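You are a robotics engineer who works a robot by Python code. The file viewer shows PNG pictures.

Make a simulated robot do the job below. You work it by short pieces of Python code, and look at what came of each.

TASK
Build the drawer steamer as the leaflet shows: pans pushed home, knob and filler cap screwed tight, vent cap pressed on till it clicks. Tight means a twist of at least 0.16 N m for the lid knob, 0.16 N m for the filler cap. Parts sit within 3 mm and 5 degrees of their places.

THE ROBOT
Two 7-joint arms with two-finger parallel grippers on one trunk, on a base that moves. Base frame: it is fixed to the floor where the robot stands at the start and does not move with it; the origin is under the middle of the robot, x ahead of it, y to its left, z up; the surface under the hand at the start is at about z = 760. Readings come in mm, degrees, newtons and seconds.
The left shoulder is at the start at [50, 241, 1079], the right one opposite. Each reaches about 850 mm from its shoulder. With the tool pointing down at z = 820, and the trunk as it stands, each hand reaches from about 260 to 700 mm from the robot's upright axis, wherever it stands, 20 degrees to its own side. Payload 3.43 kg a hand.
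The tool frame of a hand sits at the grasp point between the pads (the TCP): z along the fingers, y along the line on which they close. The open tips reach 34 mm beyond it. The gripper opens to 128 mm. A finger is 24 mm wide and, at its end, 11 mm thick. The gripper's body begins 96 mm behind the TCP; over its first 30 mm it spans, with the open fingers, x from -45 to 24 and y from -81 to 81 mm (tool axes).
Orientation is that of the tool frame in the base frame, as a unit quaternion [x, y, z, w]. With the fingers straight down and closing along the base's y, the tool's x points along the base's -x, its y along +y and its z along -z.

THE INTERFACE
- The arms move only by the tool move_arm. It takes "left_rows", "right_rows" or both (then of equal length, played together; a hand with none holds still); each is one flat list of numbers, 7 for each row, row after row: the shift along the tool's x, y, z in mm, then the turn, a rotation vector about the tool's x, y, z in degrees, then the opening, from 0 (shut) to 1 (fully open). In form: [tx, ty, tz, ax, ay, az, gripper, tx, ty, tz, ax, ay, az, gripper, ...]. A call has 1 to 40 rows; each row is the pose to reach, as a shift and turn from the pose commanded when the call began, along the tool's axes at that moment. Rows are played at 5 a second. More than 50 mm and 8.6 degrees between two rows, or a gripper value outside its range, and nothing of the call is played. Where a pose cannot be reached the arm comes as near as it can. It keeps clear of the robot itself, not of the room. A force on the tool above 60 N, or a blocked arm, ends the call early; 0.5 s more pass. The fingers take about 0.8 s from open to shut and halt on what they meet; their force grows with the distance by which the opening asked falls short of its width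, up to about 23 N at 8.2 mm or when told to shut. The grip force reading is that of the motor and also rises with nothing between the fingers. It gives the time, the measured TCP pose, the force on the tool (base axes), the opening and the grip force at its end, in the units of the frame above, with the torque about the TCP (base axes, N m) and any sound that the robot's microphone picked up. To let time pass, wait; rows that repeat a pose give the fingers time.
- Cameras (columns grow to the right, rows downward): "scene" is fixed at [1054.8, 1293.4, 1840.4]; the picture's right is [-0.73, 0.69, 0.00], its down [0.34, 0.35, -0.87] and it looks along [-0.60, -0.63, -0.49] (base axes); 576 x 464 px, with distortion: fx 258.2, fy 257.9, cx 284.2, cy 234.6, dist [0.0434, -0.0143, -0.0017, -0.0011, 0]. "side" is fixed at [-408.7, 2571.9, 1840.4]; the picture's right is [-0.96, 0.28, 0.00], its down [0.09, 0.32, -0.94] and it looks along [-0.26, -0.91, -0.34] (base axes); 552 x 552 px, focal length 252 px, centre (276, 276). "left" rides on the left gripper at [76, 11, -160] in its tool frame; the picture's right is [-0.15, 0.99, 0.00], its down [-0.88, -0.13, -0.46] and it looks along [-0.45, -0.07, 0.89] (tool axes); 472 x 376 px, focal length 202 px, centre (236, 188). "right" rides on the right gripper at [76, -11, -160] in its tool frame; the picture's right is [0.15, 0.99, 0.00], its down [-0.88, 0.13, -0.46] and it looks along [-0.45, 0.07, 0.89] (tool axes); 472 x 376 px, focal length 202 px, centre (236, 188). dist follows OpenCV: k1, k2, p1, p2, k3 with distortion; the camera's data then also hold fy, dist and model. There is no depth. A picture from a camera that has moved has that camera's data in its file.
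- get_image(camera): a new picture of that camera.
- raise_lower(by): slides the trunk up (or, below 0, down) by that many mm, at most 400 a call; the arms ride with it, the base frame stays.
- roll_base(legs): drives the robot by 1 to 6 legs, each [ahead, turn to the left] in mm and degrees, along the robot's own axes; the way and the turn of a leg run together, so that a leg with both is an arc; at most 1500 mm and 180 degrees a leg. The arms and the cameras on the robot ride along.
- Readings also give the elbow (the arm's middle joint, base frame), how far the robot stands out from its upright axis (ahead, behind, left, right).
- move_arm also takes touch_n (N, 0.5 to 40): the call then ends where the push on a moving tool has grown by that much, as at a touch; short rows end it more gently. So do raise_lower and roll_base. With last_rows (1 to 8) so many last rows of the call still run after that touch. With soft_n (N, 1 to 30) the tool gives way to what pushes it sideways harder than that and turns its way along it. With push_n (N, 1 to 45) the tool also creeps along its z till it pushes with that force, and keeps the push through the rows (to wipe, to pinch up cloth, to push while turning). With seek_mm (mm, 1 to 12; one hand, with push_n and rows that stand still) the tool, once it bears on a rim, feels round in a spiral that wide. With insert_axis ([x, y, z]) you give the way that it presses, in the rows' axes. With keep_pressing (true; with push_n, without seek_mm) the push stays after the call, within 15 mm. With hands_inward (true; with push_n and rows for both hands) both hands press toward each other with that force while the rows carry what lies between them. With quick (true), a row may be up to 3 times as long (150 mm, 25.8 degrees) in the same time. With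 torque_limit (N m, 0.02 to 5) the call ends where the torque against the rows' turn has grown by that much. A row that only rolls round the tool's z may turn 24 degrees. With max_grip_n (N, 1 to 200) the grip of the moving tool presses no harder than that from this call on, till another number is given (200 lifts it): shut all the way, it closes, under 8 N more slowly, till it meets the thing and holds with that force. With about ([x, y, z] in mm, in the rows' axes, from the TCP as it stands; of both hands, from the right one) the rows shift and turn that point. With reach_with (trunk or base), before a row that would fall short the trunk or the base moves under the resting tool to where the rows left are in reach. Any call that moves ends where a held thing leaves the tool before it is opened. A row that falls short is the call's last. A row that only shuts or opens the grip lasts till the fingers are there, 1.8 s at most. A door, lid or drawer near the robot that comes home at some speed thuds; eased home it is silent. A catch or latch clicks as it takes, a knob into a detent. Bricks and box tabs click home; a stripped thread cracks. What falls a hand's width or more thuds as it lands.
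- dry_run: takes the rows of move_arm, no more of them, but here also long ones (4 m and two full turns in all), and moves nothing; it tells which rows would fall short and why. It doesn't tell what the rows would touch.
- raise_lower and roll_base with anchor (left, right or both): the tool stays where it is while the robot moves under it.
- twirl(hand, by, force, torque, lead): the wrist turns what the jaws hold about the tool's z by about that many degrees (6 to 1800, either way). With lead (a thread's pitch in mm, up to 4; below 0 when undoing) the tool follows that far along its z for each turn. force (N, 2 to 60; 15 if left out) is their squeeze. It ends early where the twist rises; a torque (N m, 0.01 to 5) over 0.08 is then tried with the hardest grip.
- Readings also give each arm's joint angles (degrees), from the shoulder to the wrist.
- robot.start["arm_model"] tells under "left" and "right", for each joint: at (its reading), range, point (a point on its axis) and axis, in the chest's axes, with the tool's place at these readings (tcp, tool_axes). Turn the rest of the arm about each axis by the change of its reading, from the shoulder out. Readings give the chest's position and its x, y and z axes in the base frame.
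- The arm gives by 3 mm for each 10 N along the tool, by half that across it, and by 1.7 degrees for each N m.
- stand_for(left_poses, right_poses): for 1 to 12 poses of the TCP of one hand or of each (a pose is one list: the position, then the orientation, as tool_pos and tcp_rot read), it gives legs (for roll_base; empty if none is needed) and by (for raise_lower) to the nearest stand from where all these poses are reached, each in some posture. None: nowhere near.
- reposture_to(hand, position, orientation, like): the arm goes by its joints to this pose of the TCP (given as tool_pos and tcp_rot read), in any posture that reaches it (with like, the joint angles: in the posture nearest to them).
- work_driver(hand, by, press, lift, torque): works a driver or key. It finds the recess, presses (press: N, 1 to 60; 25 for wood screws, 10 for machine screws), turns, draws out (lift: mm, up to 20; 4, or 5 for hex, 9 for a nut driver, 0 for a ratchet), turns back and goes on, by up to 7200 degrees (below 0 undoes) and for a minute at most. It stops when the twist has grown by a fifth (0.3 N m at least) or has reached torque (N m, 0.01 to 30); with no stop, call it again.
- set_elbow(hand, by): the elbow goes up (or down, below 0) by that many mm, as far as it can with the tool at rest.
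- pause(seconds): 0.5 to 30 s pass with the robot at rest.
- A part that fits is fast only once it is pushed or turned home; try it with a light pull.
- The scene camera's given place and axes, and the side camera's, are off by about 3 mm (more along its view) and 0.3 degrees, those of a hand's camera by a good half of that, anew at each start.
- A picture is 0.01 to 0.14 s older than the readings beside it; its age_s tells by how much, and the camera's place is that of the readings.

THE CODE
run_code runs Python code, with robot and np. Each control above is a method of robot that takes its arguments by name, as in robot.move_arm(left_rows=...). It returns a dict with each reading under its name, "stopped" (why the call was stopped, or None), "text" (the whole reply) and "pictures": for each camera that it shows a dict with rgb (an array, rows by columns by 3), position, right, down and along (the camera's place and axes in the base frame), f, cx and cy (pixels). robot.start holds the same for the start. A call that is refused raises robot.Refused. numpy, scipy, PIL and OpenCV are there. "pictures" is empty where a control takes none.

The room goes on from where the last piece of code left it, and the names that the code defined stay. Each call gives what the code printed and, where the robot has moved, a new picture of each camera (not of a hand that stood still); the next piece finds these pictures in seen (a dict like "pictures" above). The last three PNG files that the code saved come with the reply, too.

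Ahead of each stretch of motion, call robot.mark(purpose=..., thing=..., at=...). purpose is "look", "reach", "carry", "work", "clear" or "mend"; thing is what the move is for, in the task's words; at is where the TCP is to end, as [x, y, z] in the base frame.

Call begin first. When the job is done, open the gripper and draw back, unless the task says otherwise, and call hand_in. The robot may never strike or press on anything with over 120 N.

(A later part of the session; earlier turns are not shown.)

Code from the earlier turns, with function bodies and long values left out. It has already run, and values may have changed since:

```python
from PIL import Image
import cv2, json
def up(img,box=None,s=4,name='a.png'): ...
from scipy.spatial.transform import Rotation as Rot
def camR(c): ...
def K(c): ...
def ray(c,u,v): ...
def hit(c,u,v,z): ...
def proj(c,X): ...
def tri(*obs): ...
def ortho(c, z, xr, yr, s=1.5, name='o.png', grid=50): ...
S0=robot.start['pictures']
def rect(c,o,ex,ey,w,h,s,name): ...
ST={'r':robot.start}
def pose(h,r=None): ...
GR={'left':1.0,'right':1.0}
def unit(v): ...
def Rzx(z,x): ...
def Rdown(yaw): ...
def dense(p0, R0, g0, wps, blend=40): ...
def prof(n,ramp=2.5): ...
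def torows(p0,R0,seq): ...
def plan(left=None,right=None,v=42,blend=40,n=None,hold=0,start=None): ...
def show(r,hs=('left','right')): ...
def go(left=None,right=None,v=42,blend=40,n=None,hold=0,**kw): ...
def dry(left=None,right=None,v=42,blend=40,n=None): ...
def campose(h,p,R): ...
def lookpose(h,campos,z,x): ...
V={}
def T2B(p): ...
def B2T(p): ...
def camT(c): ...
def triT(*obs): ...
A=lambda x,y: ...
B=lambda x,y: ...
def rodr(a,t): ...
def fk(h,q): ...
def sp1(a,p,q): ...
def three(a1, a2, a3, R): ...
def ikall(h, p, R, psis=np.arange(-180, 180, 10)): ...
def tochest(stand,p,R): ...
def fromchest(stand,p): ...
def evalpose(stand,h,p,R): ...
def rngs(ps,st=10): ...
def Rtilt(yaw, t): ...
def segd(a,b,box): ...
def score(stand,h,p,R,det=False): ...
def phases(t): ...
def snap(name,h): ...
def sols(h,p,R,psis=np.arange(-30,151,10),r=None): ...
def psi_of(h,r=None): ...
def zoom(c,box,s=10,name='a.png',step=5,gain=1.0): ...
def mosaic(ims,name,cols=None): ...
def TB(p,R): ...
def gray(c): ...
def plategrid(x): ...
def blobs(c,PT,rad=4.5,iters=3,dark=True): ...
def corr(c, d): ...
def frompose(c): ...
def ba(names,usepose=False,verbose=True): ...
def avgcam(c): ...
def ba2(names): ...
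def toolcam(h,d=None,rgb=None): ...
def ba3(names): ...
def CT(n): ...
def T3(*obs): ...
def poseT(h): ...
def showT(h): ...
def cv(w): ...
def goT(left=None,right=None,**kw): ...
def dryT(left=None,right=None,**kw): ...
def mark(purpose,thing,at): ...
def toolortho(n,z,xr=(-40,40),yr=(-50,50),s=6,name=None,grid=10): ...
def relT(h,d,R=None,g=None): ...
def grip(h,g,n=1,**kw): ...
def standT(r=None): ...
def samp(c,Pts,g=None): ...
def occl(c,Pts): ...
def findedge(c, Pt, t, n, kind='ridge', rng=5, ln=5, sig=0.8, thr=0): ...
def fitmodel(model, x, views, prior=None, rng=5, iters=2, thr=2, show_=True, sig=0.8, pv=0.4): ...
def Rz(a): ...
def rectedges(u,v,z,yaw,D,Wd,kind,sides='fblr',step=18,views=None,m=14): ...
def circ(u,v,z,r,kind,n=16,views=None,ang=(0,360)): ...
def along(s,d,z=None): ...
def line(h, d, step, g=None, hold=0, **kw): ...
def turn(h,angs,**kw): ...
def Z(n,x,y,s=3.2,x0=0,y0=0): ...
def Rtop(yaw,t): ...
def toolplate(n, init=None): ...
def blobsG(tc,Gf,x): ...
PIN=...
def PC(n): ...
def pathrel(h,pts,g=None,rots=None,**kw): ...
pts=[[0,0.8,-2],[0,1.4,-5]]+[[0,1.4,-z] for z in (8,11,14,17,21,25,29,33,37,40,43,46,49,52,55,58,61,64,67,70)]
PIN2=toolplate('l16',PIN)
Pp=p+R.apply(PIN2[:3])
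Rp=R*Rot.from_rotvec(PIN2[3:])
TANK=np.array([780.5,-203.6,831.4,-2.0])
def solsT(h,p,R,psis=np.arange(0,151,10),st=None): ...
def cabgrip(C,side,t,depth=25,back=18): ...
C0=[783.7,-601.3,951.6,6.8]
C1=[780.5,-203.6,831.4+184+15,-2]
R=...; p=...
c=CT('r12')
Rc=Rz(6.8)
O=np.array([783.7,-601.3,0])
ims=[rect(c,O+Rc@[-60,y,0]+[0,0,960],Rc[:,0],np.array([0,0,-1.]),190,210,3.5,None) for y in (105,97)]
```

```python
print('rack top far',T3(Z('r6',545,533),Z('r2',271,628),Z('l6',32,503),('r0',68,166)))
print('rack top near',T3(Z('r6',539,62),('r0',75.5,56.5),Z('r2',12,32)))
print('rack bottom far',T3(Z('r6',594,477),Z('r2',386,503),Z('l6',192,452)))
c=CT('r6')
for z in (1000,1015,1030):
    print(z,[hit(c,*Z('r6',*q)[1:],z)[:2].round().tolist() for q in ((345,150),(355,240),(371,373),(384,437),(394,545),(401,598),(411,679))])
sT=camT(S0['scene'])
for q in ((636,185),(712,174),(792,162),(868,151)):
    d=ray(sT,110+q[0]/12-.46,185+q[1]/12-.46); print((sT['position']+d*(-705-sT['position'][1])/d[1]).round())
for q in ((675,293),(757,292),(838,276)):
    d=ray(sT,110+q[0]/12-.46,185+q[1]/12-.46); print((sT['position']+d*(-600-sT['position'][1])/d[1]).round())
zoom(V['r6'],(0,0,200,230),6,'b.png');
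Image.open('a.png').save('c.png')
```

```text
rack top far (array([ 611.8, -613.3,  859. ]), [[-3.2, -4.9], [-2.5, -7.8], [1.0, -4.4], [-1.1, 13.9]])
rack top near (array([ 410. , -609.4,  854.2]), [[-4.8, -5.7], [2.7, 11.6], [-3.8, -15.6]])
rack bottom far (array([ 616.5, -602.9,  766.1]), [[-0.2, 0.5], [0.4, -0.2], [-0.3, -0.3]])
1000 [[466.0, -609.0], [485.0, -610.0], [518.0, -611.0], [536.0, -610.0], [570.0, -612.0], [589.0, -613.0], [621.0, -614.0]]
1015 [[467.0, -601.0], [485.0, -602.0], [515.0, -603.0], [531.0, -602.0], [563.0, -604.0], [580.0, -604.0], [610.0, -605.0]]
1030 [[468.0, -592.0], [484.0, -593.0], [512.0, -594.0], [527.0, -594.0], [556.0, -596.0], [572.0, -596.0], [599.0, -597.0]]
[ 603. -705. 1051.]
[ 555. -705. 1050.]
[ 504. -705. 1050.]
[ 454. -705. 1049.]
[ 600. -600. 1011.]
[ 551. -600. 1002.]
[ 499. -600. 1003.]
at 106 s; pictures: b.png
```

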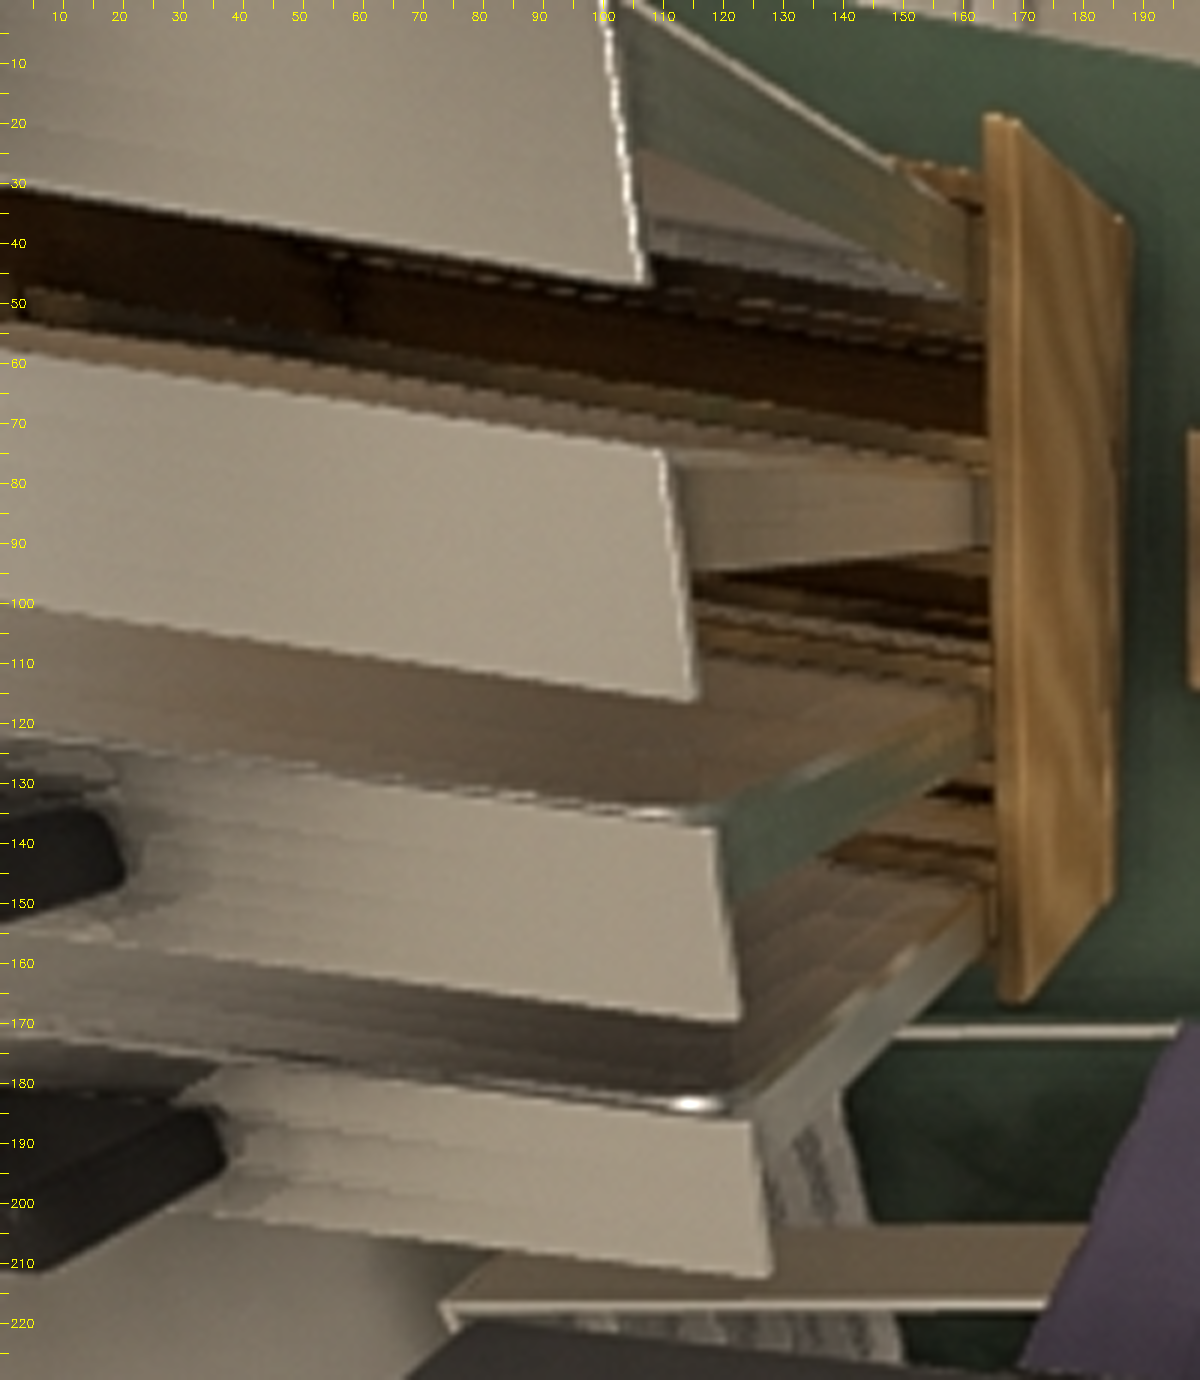

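```python
import os
print(os.listdir('.'))
c=CT('r12'); Rc=Rz(6.8); O=np.array([783.7,-601.3,0])
def vplane(c,o,ex,w,h,s):
    im=rect(c,o,ex,np.array([0,0,-1.]),w,h,s,None)
    for z in range(int(o[2])//10*10,int(o[2]-h),-10):
        y=int((o[2]-z)*s); cv2.line(im,(0,y),(10,y),(255,255,0),1); cv2.putText(im,str(z),(12,y+4),0,0.4,(255,255,0),1)
    return im
ims=[vplane(c,O+Rc@[20,y,0]+[0,0,960],Rc[:,0],110,210,4) for y in (105,95)]
ims.append(vplane(CT('l6'),O+Rc@[-130,-95,0]+[0,0,960],Rc[:,0],150,210,4)); mosaic(ims,'d.png')
zoom(V['r12'],(110,55,200,150),11,'e.png',gain=1.4);
```

```text
['now.json', '.link', '.new', 'a.png', '.mark', 'c.png', '.shown', 'printed.txt', 'pics', 'b.png']
at 106 s; pictures: d.png, e.png
```

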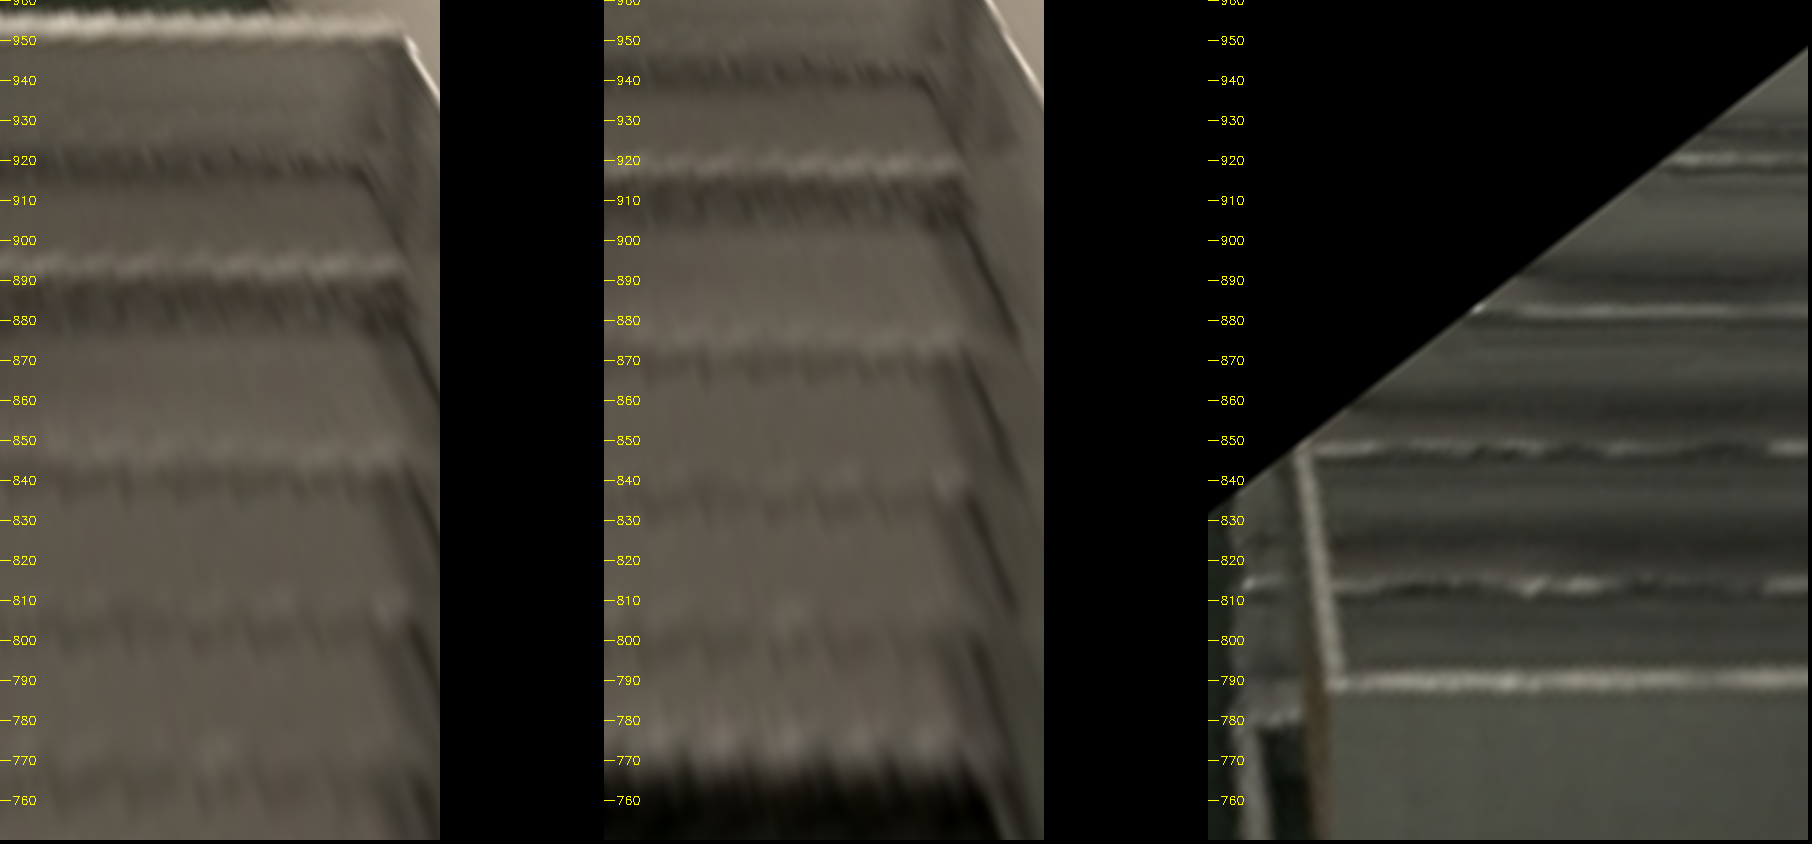

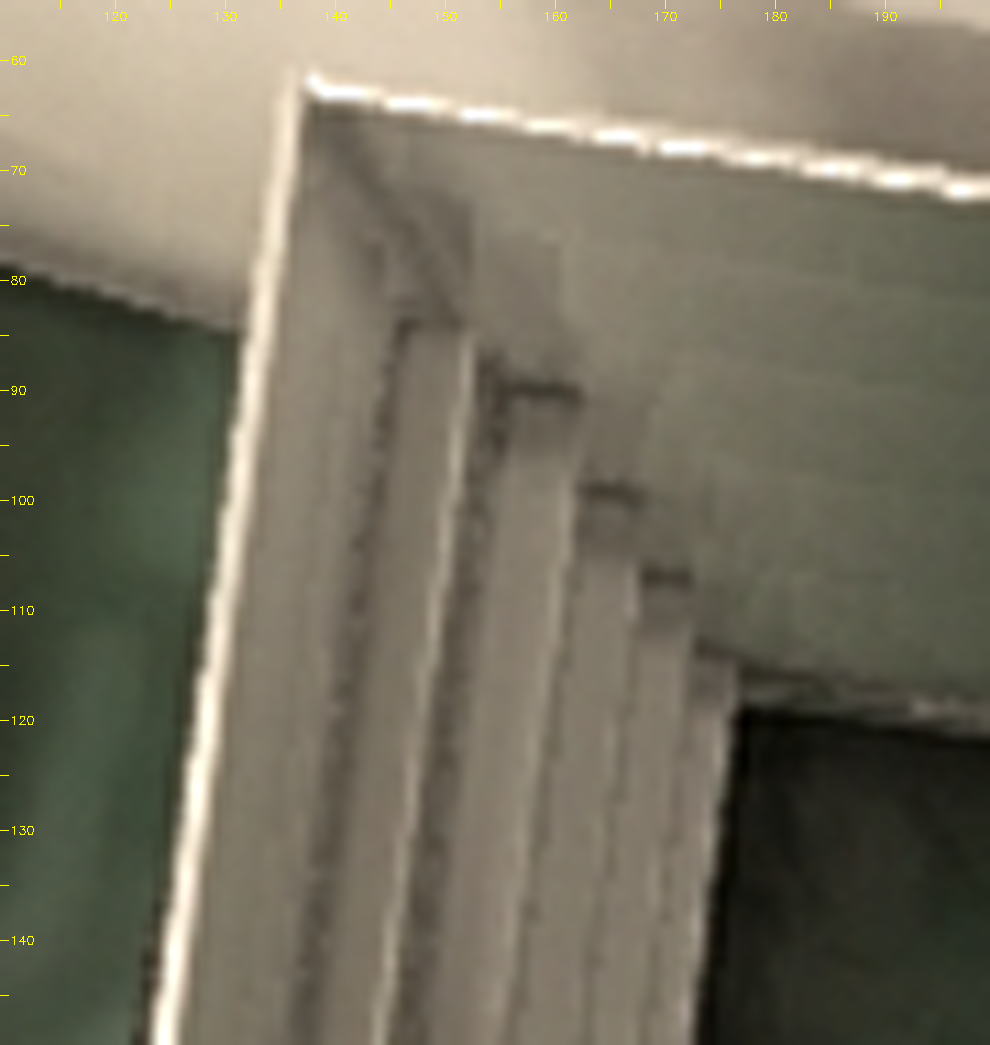

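```python
def cabgrip(C,side,depth=26):
    u,v,z,yaw=C; s=1 if side=='left' else -1; t=42 if side=='left' else 32; back=10 if side=='left' else 25
    R=Rtop(yaw,t) if side=='left' else Rtilt(yaw,t); zt=R.as_matrix()[:,2]
    tipd=depth-12*np.sin(np.radians(t)); L=tipd/np.cos(np.radians(t))
    cen=np.array([u,v,z])+Rz(yaw)@[back,s*106.4,-tipd/2]
    return cen+zt*(L/2-34),R
gl,gr=cabgrip(C0,'left'),cabgrip(C0,'right'); print(gl[0],gr[0],score(standT(),'left',*gl,det=True),score(standT(),'right',*gr,det=True))
pl,Rl=poseT('left'); pr,Rr=poseT('right')
wl=[(pl+[0,0,60],None),([775,-260,1010],Rot.from_euler('y',-14,degrees=True)*Rdown(-122),0.3),(gl[0]+[-8,0,45],gl[1],26/128)]
wr=[([780,-672,1050],Rtilt(6.8,30)*Rot.from_euler('z',-90,degrees=True),0.3),(gr[0]+[-4,0,45],gr[1],26/128)]
GR['left']=40/128
d=dryT(left=wl,right=wr,v=44,blend=35)
if 'every row' in d['text']:
    mark('clear','perforated plate',pl+[0,0,60])
    r=grip('left',40/128)
    mark('reach','cabinet',gl[0])
    r=goT(left=wl,right=wr,v=44,blend=35)
    snap('l17','left');snap('r17','right')
    up(V['l17']['rgb'],(0,0,472,280),3.2,'a.png');up(V['r17']['rgb'],(0,0,472,280),3.2,'b.png')
```

```text
[ 766.47448385 -496.2002461   958.89649134] [ 809.32515961 -705.39815706  960.79266644] (np.float64(7.980457207142226), (90, [85.0, -15.0, -93.0, 51.0, 46.0, -89.0, -84.0], 568, 163, 567)) (np.float64(8.315283192204143), (-30, [69.0, -6.0, 30.0, 44.0, -10.0, -83.0, -42.0], 580, 171, 232))
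every row is in reach
t 106.9 stopped: None
left [702.2, -397.7, 844.5] [0.802, 0.597, 0.0, -0.002] F [0.5, -0.6, 0.0] T [0.01, -0.01, -0.02] w 40.1 gf 0.1 q [91.9, 35.8, -112.7, 80.1, 95.5, -69.1, -27.7] elb [629.3, -125.6, 1185.6]
left joints allow a turn about the tool's z of: [140.0, -200.0] | trunk travel left (down, up): [-357.0, 44.0] | robot x, y, heading: [134.4, -274.0, -36.0] | stands out: [709.0, 280.0, 480.0, 455.0] | chest position: [137.2, -271.0, 1185.0] | chest axes: [[0.8085, -0.5884, -0.0001], [0.5884, 0.8085, 0.0], [0.0001, 0.0, 1.0]] | stops so far: 2
left T [ 781.2 -202.4  844.5] z [-0.0031  0.0025 -1.    ] y [ 0.9996 -0.0292 -0.0032] F [ 0.6 -0.5  0. ] M [ 0.01 -0.01 -0.02] psi 108 elbowT [ 640.   42. 1186.]
t 112.8 stopped: None
left [601.7, -674.3, 1004.8] [0.931, -0.069, 0.358, 0.028] F [-0.1, 0.2, 0.0] T [0.0, 0.01, -0.03] w 26.2 gf 0.0 q [104.1, -16.9, -114.8, 55.1, 75.7, -80.8, -78.0] elb [485.7, -366.3, 1249.7]
right [595.4, -888.6, 1007.1] [0.071, 0.958, -0.021, 0.277] F [0.0, -0.2, 0.8] T [0.0, -0.02, 0.01] w 26.9 gf 0.1 q [80.8, 25.1, -60.1, 47.3, 71.6, -71.1, -10.7] elb [199.1, -758.9, 1148.7]
left joints allow a turn about the tool's z of: [10.0, -260.0] | right joints allow a turn about the tool's z of: [190.0, -160.0] | trunk travel left (down, up): [-357.0, 44.0] | robot x, y, heading: [134.4, -274.0, -36.0] | stands out: [770.0, 280.0, 304.0, 426.0] | chest position: [137.7, -271.7, 1184.5] | chest axes: [[0.8085, -0.5885, 0.0], [0.5885, 0.8085, 0.0], [0.0, 0.0, 1.0]] | stops so far: 2
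left T [ 755.7 -495.6 1004.8] z [ 0.6661  0.0734 -0.7422] y [ 0.1126 -0.9936  0.0027] F [-0.1  0.2  0. ] M [-0.    0.01 -0.03] psi 122 elbowT [ 564. -228. 1250.]
right T [ 805.1 -704.2 1007.1] z [ 0.5304  0.0597 -0.8457] y [-0.1133  0.9936 -0.0009] F [ 0.1 -0.2  0.8] M [ 0.01 -0.02  0.01] psi 62 elbowT [ 389. -682. 1149.]
at 113 s; pictures: scene, right, left, side, a.png, b.png
```

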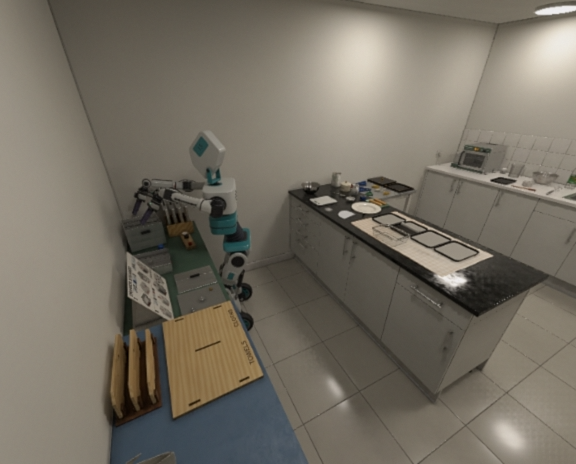

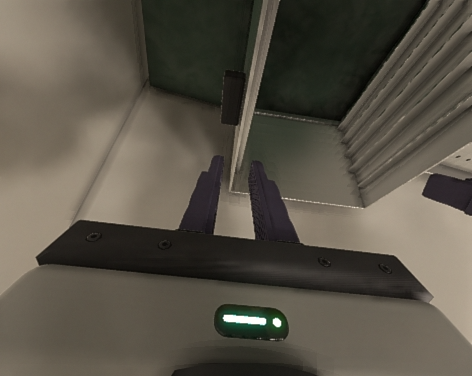

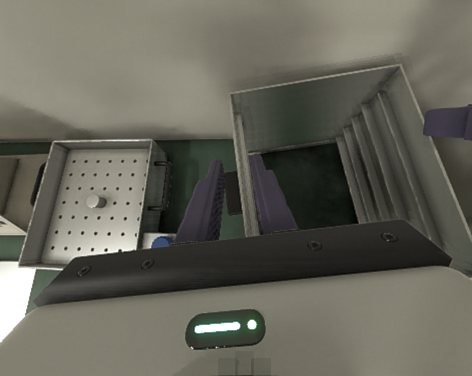

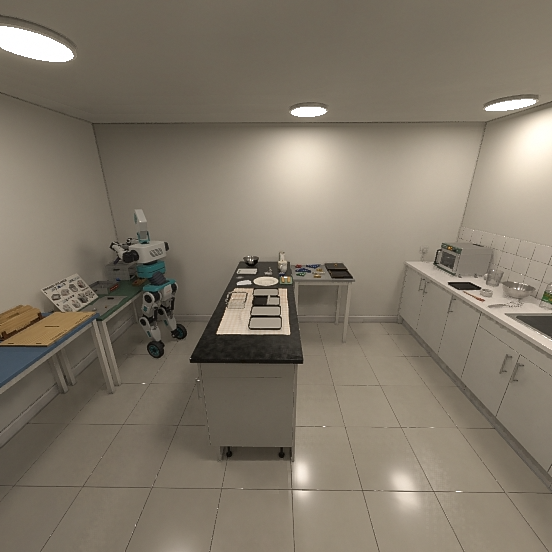

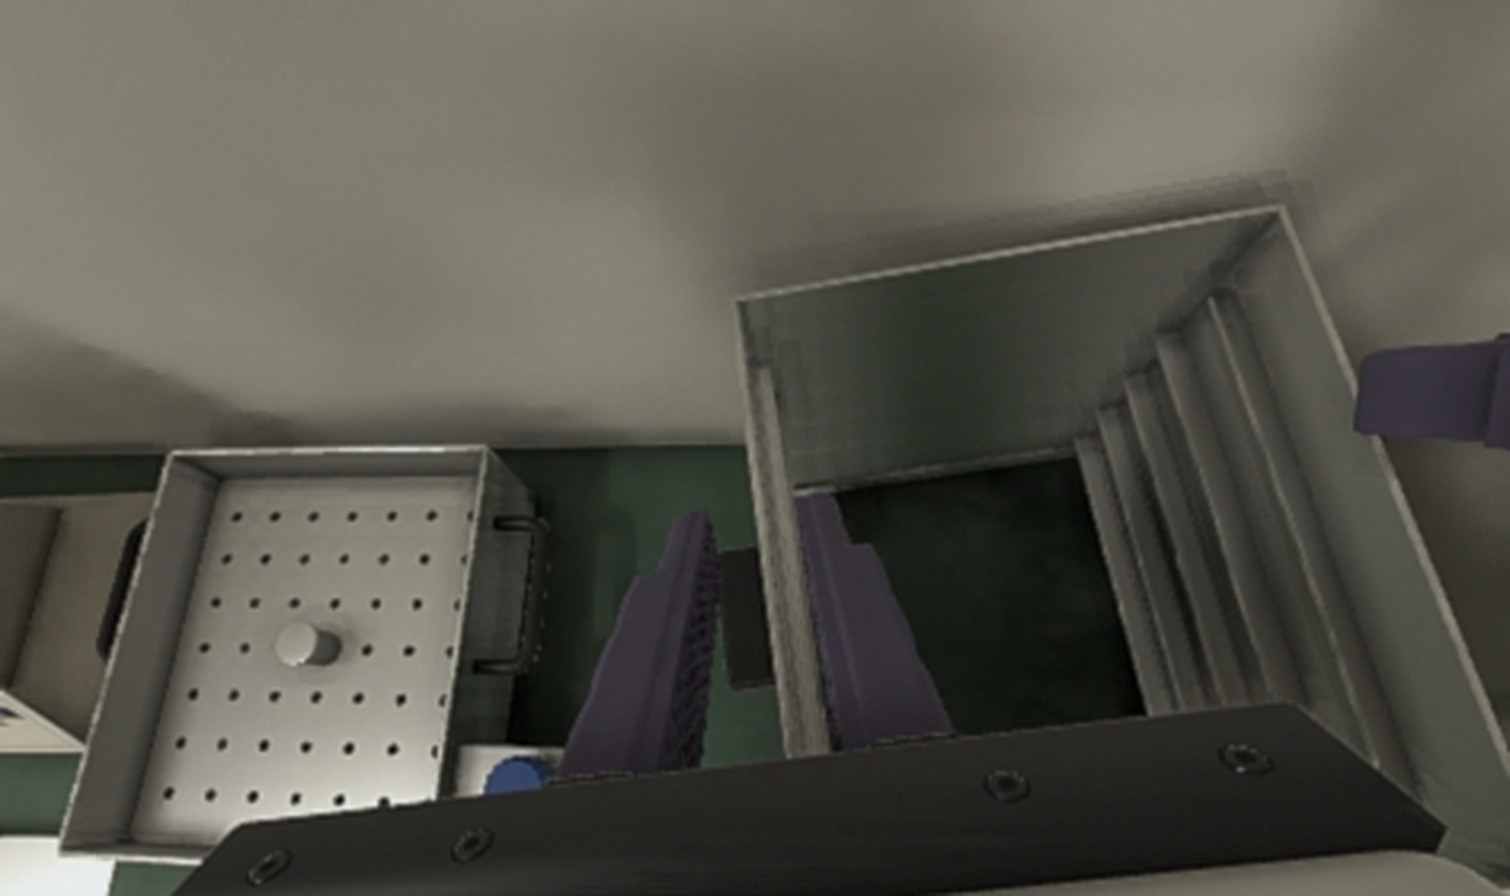

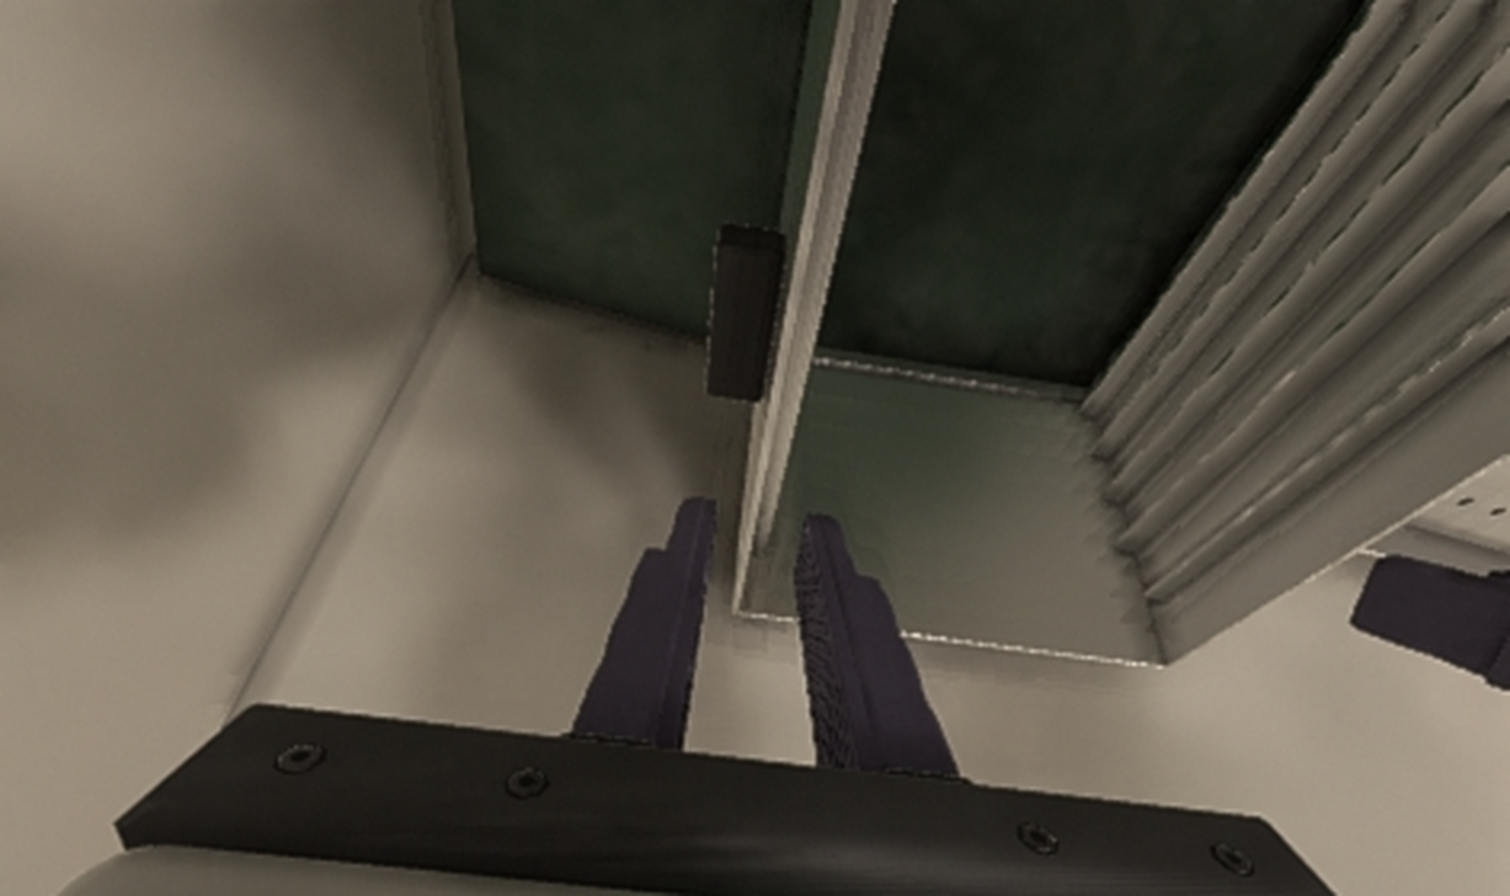

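```python
cab=fitmodel(lambda x:rectedges(*x,'ridge'),[783.7,-601.3,951.6,6.8,242.6,212.8],['l6','r6','r12','l17','r17'],prior=np.array([5,5,5,2,2,2]),rng=3)
cl=fitmodel(lambda x:rectedges(*x,242.6,212.8,'ridge','blr'),cab[:4],{'l17':PC('l17')},rng=3,pv=0.01,prior=np.array([3,3,1.5,1]))
cr=fitmodel(lambda x:rectedges(*x,242.6,212.8,'ridge','br')+rectedges(*x,242.6,212.8+3,'up','l'),cab[:4],{'r17':PC('r17')},rng=3,pv=0.01,prior=np.array([3,3,1.5,1]))
t4=fitmodel(lambda x:rectedges(*x,242.3,213.2,'ridge'),TANK,['l17'],rng=3,pv=0.01)
mosaic([ortho(PC('l17'),951.6,(720,920),(-540,-440),4,None,10),ortho(PC('r17'),951.6,(720,920),(-760,-660),4,None,10)],'a.png')
```

```text
fit [ 783.75 -601.08  951.52    6.86  242.48  212.57] sd [0.33 0.3  0.36 0.08 0.53 0.37] n {'l6': 6, 'r6': 4, 'r12': 26, 'l17': 17, 'r17': 25} mad 0.10
fit [ 782.98 -599.68  951.47    6.74] sd [0.34 0.18 0.34 0.15] n {'l17': 24} mad 0.17
fit [ 787.86 -600.17  950.17    6.87] sd [0.51 0.18 0.23 0.13] n {'r17': 25} mad 0.06
fit [ 780.28 -201.53  831.11   -1.98] sd [0.32 0.38 0.42 0.12] n {'l17': 30} mad 0.12
at 113 s; pictures: a.png
```

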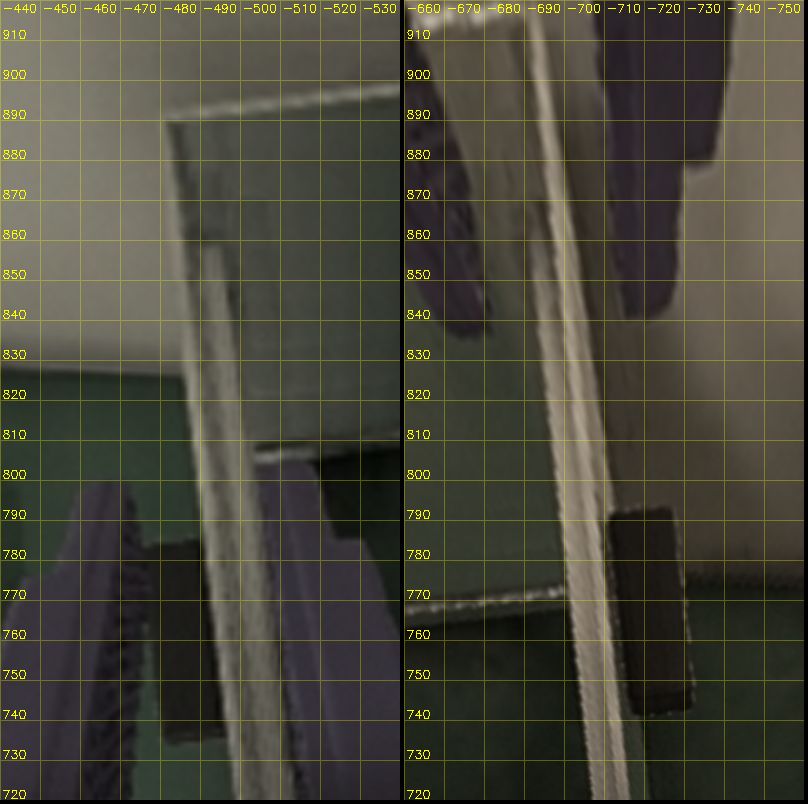

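```python
gl=cabgrip([783.0,-599.7,951.5,6.8],'left'); gr=cabgrip([783.75,-600.7,951.5,6.8],'right')
wl=[(gl[0]+[0,0,18],gl[1]),(gl[0],gl[1])]; wr=[(gr[0]+[0,0,18],gr[1]),(gr[0],gr[1])]
d=dryT(left=wl,right=wr,v=9,blend=8)
r=goT(left=wl,right=wr,v=9,blend=8,touch_n=6)
snap('l18','left');snap('r18','right')
mosaic([zoom(V['l18'],(180,110,300,230),6,None,gain=1.3),zoom(V['r18'],(180,110,300,230),6,None,gain=1.3)],'a.png')
```

```text
every row is in reach
t 115.3 stopped: None
left [611.5, -676.1, 958.4] [0.931, -0.066, 0.357, 0.027] F [-0.7, -1.1, 0.5] T [0.0, 0.03, 0.0] w 26.2 gf 0.0 q [96.7, -17.4, -115.1, 51.5, 69.7, -79.1, -77.1] elb [487.2, -365.9, 1213.2]
right [599.6, -890.6, 960.0] [0.066, 0.958, -0.019, 0.277] F [-0.4, 1.0, 0.2] T [0.02, 0.0, -0.02] w 26.9 gf 0.0 q [76.5, 23.6, -59.8, 44.2, 70.9, -66.1, -13.8] elb [201.9, -751.8, 1129.4]
left joints allow a turn about the tool's z of: [20.0, -260.0] | right joints allow a turn about the tool's z of: [190.0, -160.0] | trunk travel left (down, up): [-357.0, 44.0] | robot x, y, heading: [134.4, -274.0, -36.0] | stands out: [775.0, 280.0, 305.0, 418.0] | chest position: [136.8, -271.6, 1187.6] | chest axes: [[0.8085, -0.5885, -0.0001], [0.5885, 0.8085, 0.0], [0.0001, 0.0, 1.0]] | stops so far: 2
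left T [ 765.7 -494.8  958.4] z [ 0.6643  0.0771 -0.7435] y [ 0.1188 -0.9929  0.0032] F [-0.4 -1.2  0.5] M [-0.01  0.03  0.  ] psi 118 elbowT [ 565. -227. 1213.]
right T [ 809.7 -705.1  960. ] z [ 0.5295  0.0663 -0.8457] y [-0.124   0.9923  0.0002] F [-0.6  0.9  0.2] M [ 0.02  0.01 -0.02] psi 62 elbowT [ 390. -674. 1129.]
at 115 s; pictures: scene, right, left, side, a.png
```

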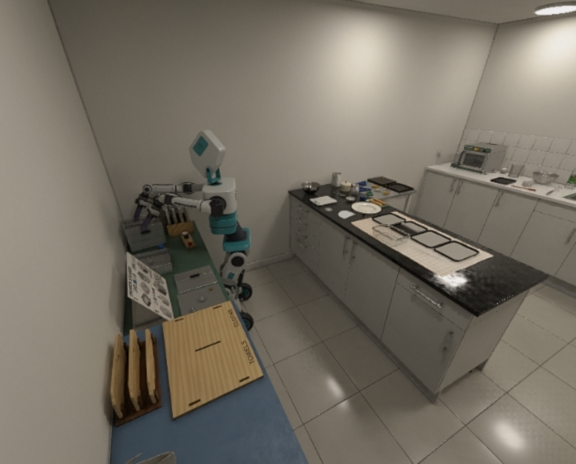

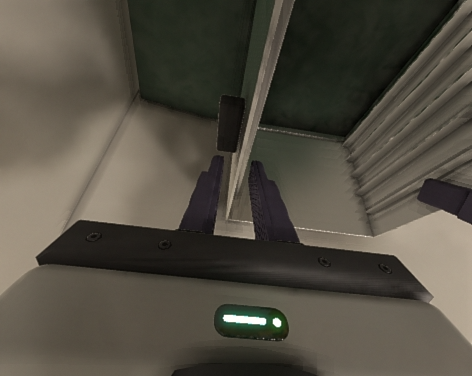

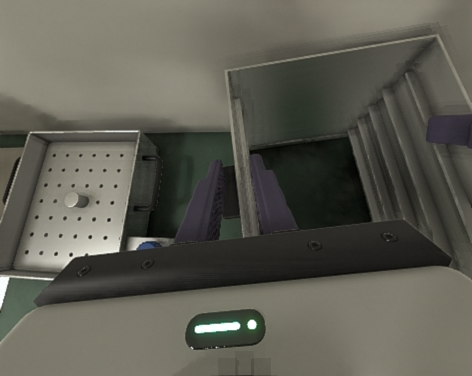

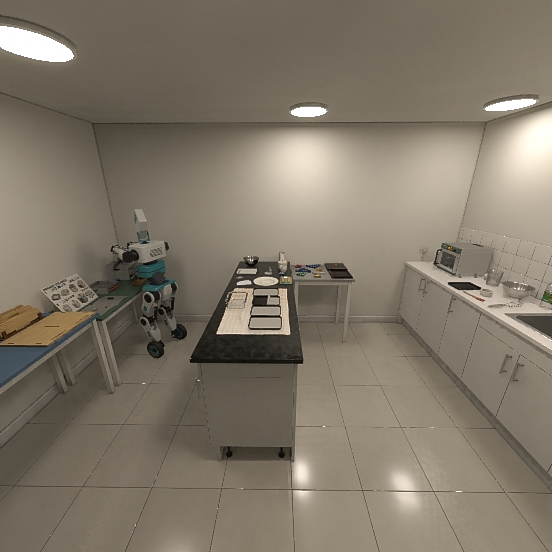

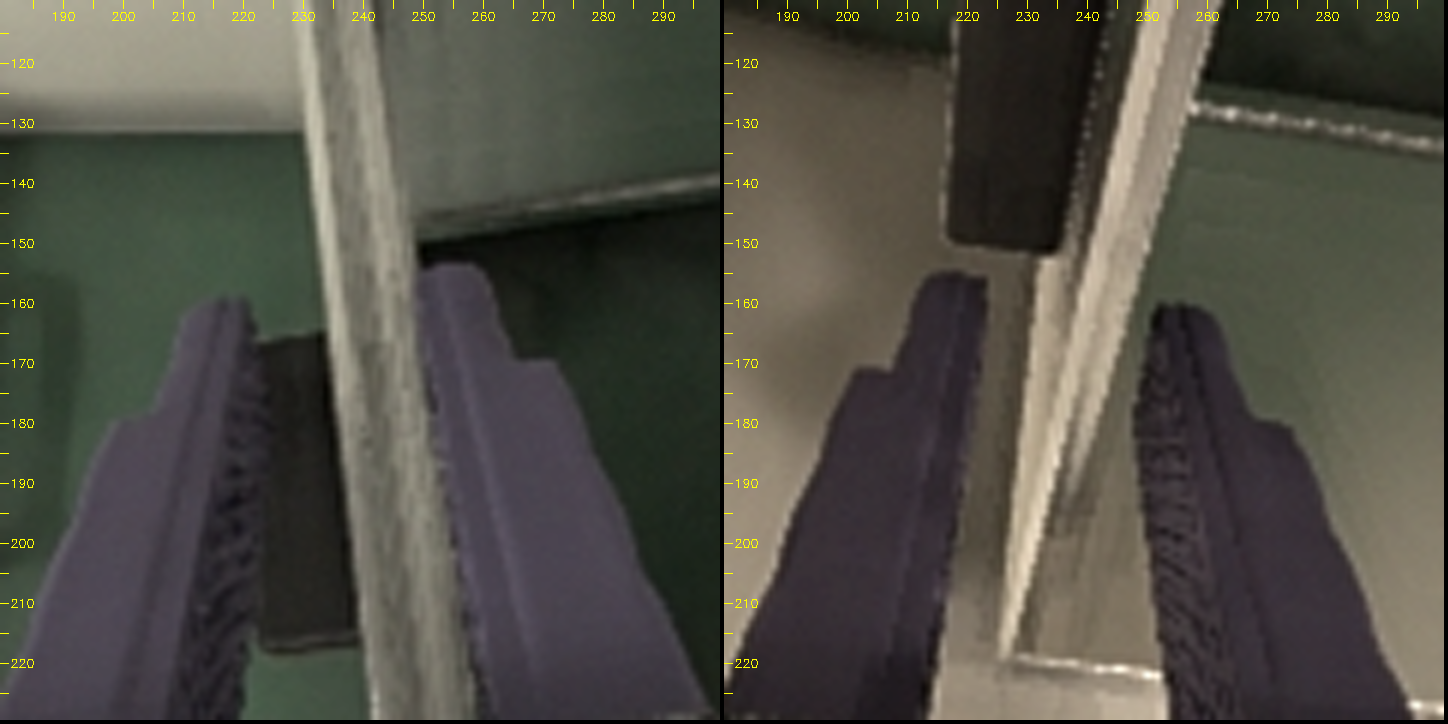

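```python
r=robot.move_arm(left_rows=[0,0,0,0,0,0,0.],right_rows=[0,0,0,0,0,0,0.]); ST['r']=r; GR['left']=GR['right']=0.; show(r); showT('left'); showT('right')
snap('l19','left');snap('r19','right')
def both_rows(Cc,seq):
    # seq: list of (shift, rotvec deg) of the held thing about point Cc, table axes
    kw={}
    for h in ('left','right'):
        p,R=poseT(h); out=[]
        for d,rv in seq:
            Q=Rot.from_rotvec(np.radians(rv)); out.append((np.array(Cc)+np.array(d)+Q.apply(p-Cc),Q*R,GR[h]))
        kw[h+'_rows']=torows(p,R,out)
    return kw
def both(Cc,seq,**kw):
    r=robot.move_arm(**both_rows(np.array(Cc,float),seq),**kw); ST['r']=r; show(r); showT('left'); showT('right'); return r
def objpath(wps,v,blend,n=None):
    f,L=dense([0,0,0],Rot.identity(),0,[(w[0],Rot.from_euler('z',w[1],degrees=True)) for w in wps],blend)
    if n is None:
        n=1
        while np.diff(np.r_[0,prof(n,3.5)]).max()*L>v: n+=1
    return [(f(t*L)[0],np.degrees(f(t*L)[1].as_rotvec())) for t in prof(n,3.5)]
CC=np.array([783.75,-601.1,951.5])
seq=objpath([([-7,0,95],0),([-3.2,397.5,95],-8.85),([-3.2,397.5,83],-8.85)],26,25)
print(len(seq),robot.dry_run(**both_rows(CC,seq))['text'])
```

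```text
t 116.1 stopped: None
left [611.4, -676.3, 958.4] [0.931, -0.066, 0.357, 0.026] F [0.5, -0.4, -1.2] T [0.09, 0.01, -0.11] w 2.7 gf 23.5 q [96.7, -17.4, -115.1, 51.4, 69.7, -79.0, -77.3] elb [487.2, -365.9, 1213.2]
right [598.3, -889.9, 960.7] [0.069, 0.959, -0.019, 0.273] F [-1.0, 1.2, 0.2] T [-0.13, 0.05, -0.17] w 3.0 gf 23.4 q [76.7, 23.4, -59.9, 43.8, 70.8, -66.6, -13.5] elb [202.4, -753.0, 1127.5]
left joints allow a turn about the tool's z of: [20.0, -260.0] | right joints allow a turn about the tool's z of: [190.0, -160.0] | trunk travel left (down, up): [-357.0, 44.0] | robot x, y, heading: [134.4, -274.0, -36.1] | stands out: [768.0, 280.0, 305.0, 417.0] | chest position: [136.6, -271.6, 1187.6] | chest axes: [[0.8085, -0.5885, 0.0], [0.5885, 0.8085, 0.0001], [-0.0001, 0.0, 1.0]] | stops so far: 2
left T [ 765.6 -495.   958.4] z [ 0.664   0.0789 -0.7436] y [ 0.1195 -0.9928  0.0013] F [ 0.6 -0.3 -1.2] M [ 0.08  0.03 -0.11] psi 118 elbowT [ 565. -227. 1213.]
right T [ 808.2 -704.7  960.7] z [ 0.5228  0.0633 -0.8501] y [-0.1182  0.993   0.0012] F [-1.3  0.9  0.2] M [-0.14  0.01 -0.17] psi 62 elbowT [ 390. -675. 1128.]
23 every row is in reach
at 116 s; pictures: scene, right, left, side
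```

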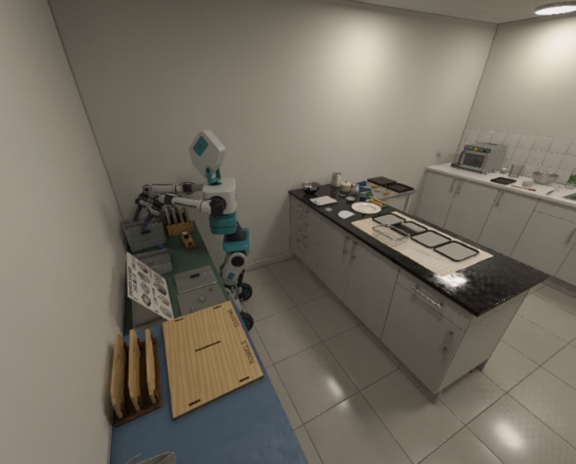

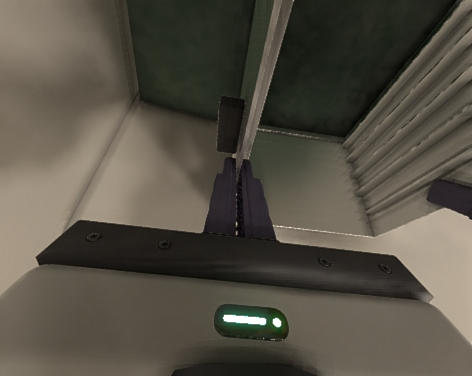

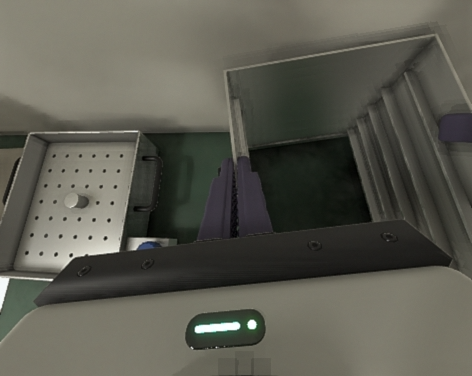

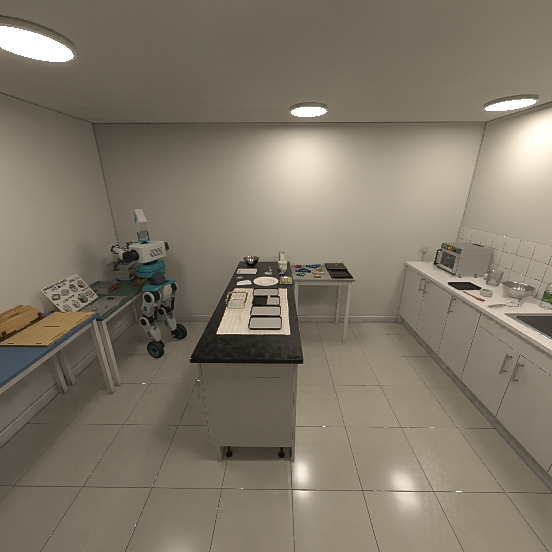

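```python
mark('carry','cabinet',[789,-97,1022])
seq=objpath([([-7,0,97],0)],15,25)
r=both(CC,seq+[seq[-1]]*2)
snap('l20','left');snap('r20','right')
cl=fitmodel(lambda x:rectedges(*x,242.6,212.8,'ridge','br'),[777,-601,1046,6.8],{'l20':PC('l20')},rng=4,pv=0.01,prior=np.array([3,3,1.5,1]))
def diffv(a,b,name): mosaic([V[a]['rgb'][:280],V[b]['rgb'][:280],np.clip(128+2*(V[a]['rgb'][:280].astype(int)-V[b]['rgb'][:280]),0,255).astype(np.uint8)],name)
diffv('l19','l20','a.png');diffv('r19','r20','b.png')
```

```text
t 118.6 stopped: None
left [604.4, -673.5, 1056.8] [0.931, -0.065, 0.357, 0.025] F [-0.5, -4.3, -5.1] T [0.17, 0.08, 0.15] w 2.7 gf 22.7 q [107.4, -16.0, -108.9, 53.4, 75.7, -85.8, -82.7] elb [488.9, -357.1, 1265.4]
right [592.4, -887.3, 1056.2] [0.067, 0.959, -0.017, 0.274] F [0.7, 4.8, -2.5] T [0.06, 0.0, -0.04] w 3.0 gf 22.5 q [85.7, 23.8, -57.5, 45.1, 71.2, -77.1, -11.8] elb [203.0, -757.3, 1170.0]
left joints allow a turn about the tool's z of: [90.0, -260.0] | right joints allow a turn about the tool's z of: [190.0, -160.0] | trunk travel left (down, up): [-357.0, 44.0] | robot x, y, heading: [134.4, -274.0, -36.0] | stands out: [762.0, 280.0, 304.0, 420.0] | chest position: [138.6, -271.4, 1183.2] | chest axes: [[0.8085, -0.5885, -0.001], [0.5885, 0.8085, 0.0002], [0.0007, -0.0007, 1.0]] | stops so far: 2
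left T [ 758.1 -494.1 1056.8] z [ 0.6636  0.0815 -0.7436] y [ 0.122  -0.9925  0.0001] F [ 0.6 -4.3 -5.1] M [0.14 0.12 0.15] psi 118 elbowT [ 565. -218. 1265.]
right T [ 801.9 -703.7 1056.2] z [ 0.5236  0.0685 -0.8492] y [-0.1232  0.9924  0.0041] F [-0.6  4.8 -2.5] M [ 0.06  0.02 -0.04] psi 60 elbowT [ 392. -679. 1170.]
fit [ 778.69 -600.56 1046.32    7.  ] sd [1.45 1.35 1.27 0.19] n {'l20': 13} mad 0.02
at 119 s; pictures: scene, right, left, side, a.png, b.png
```

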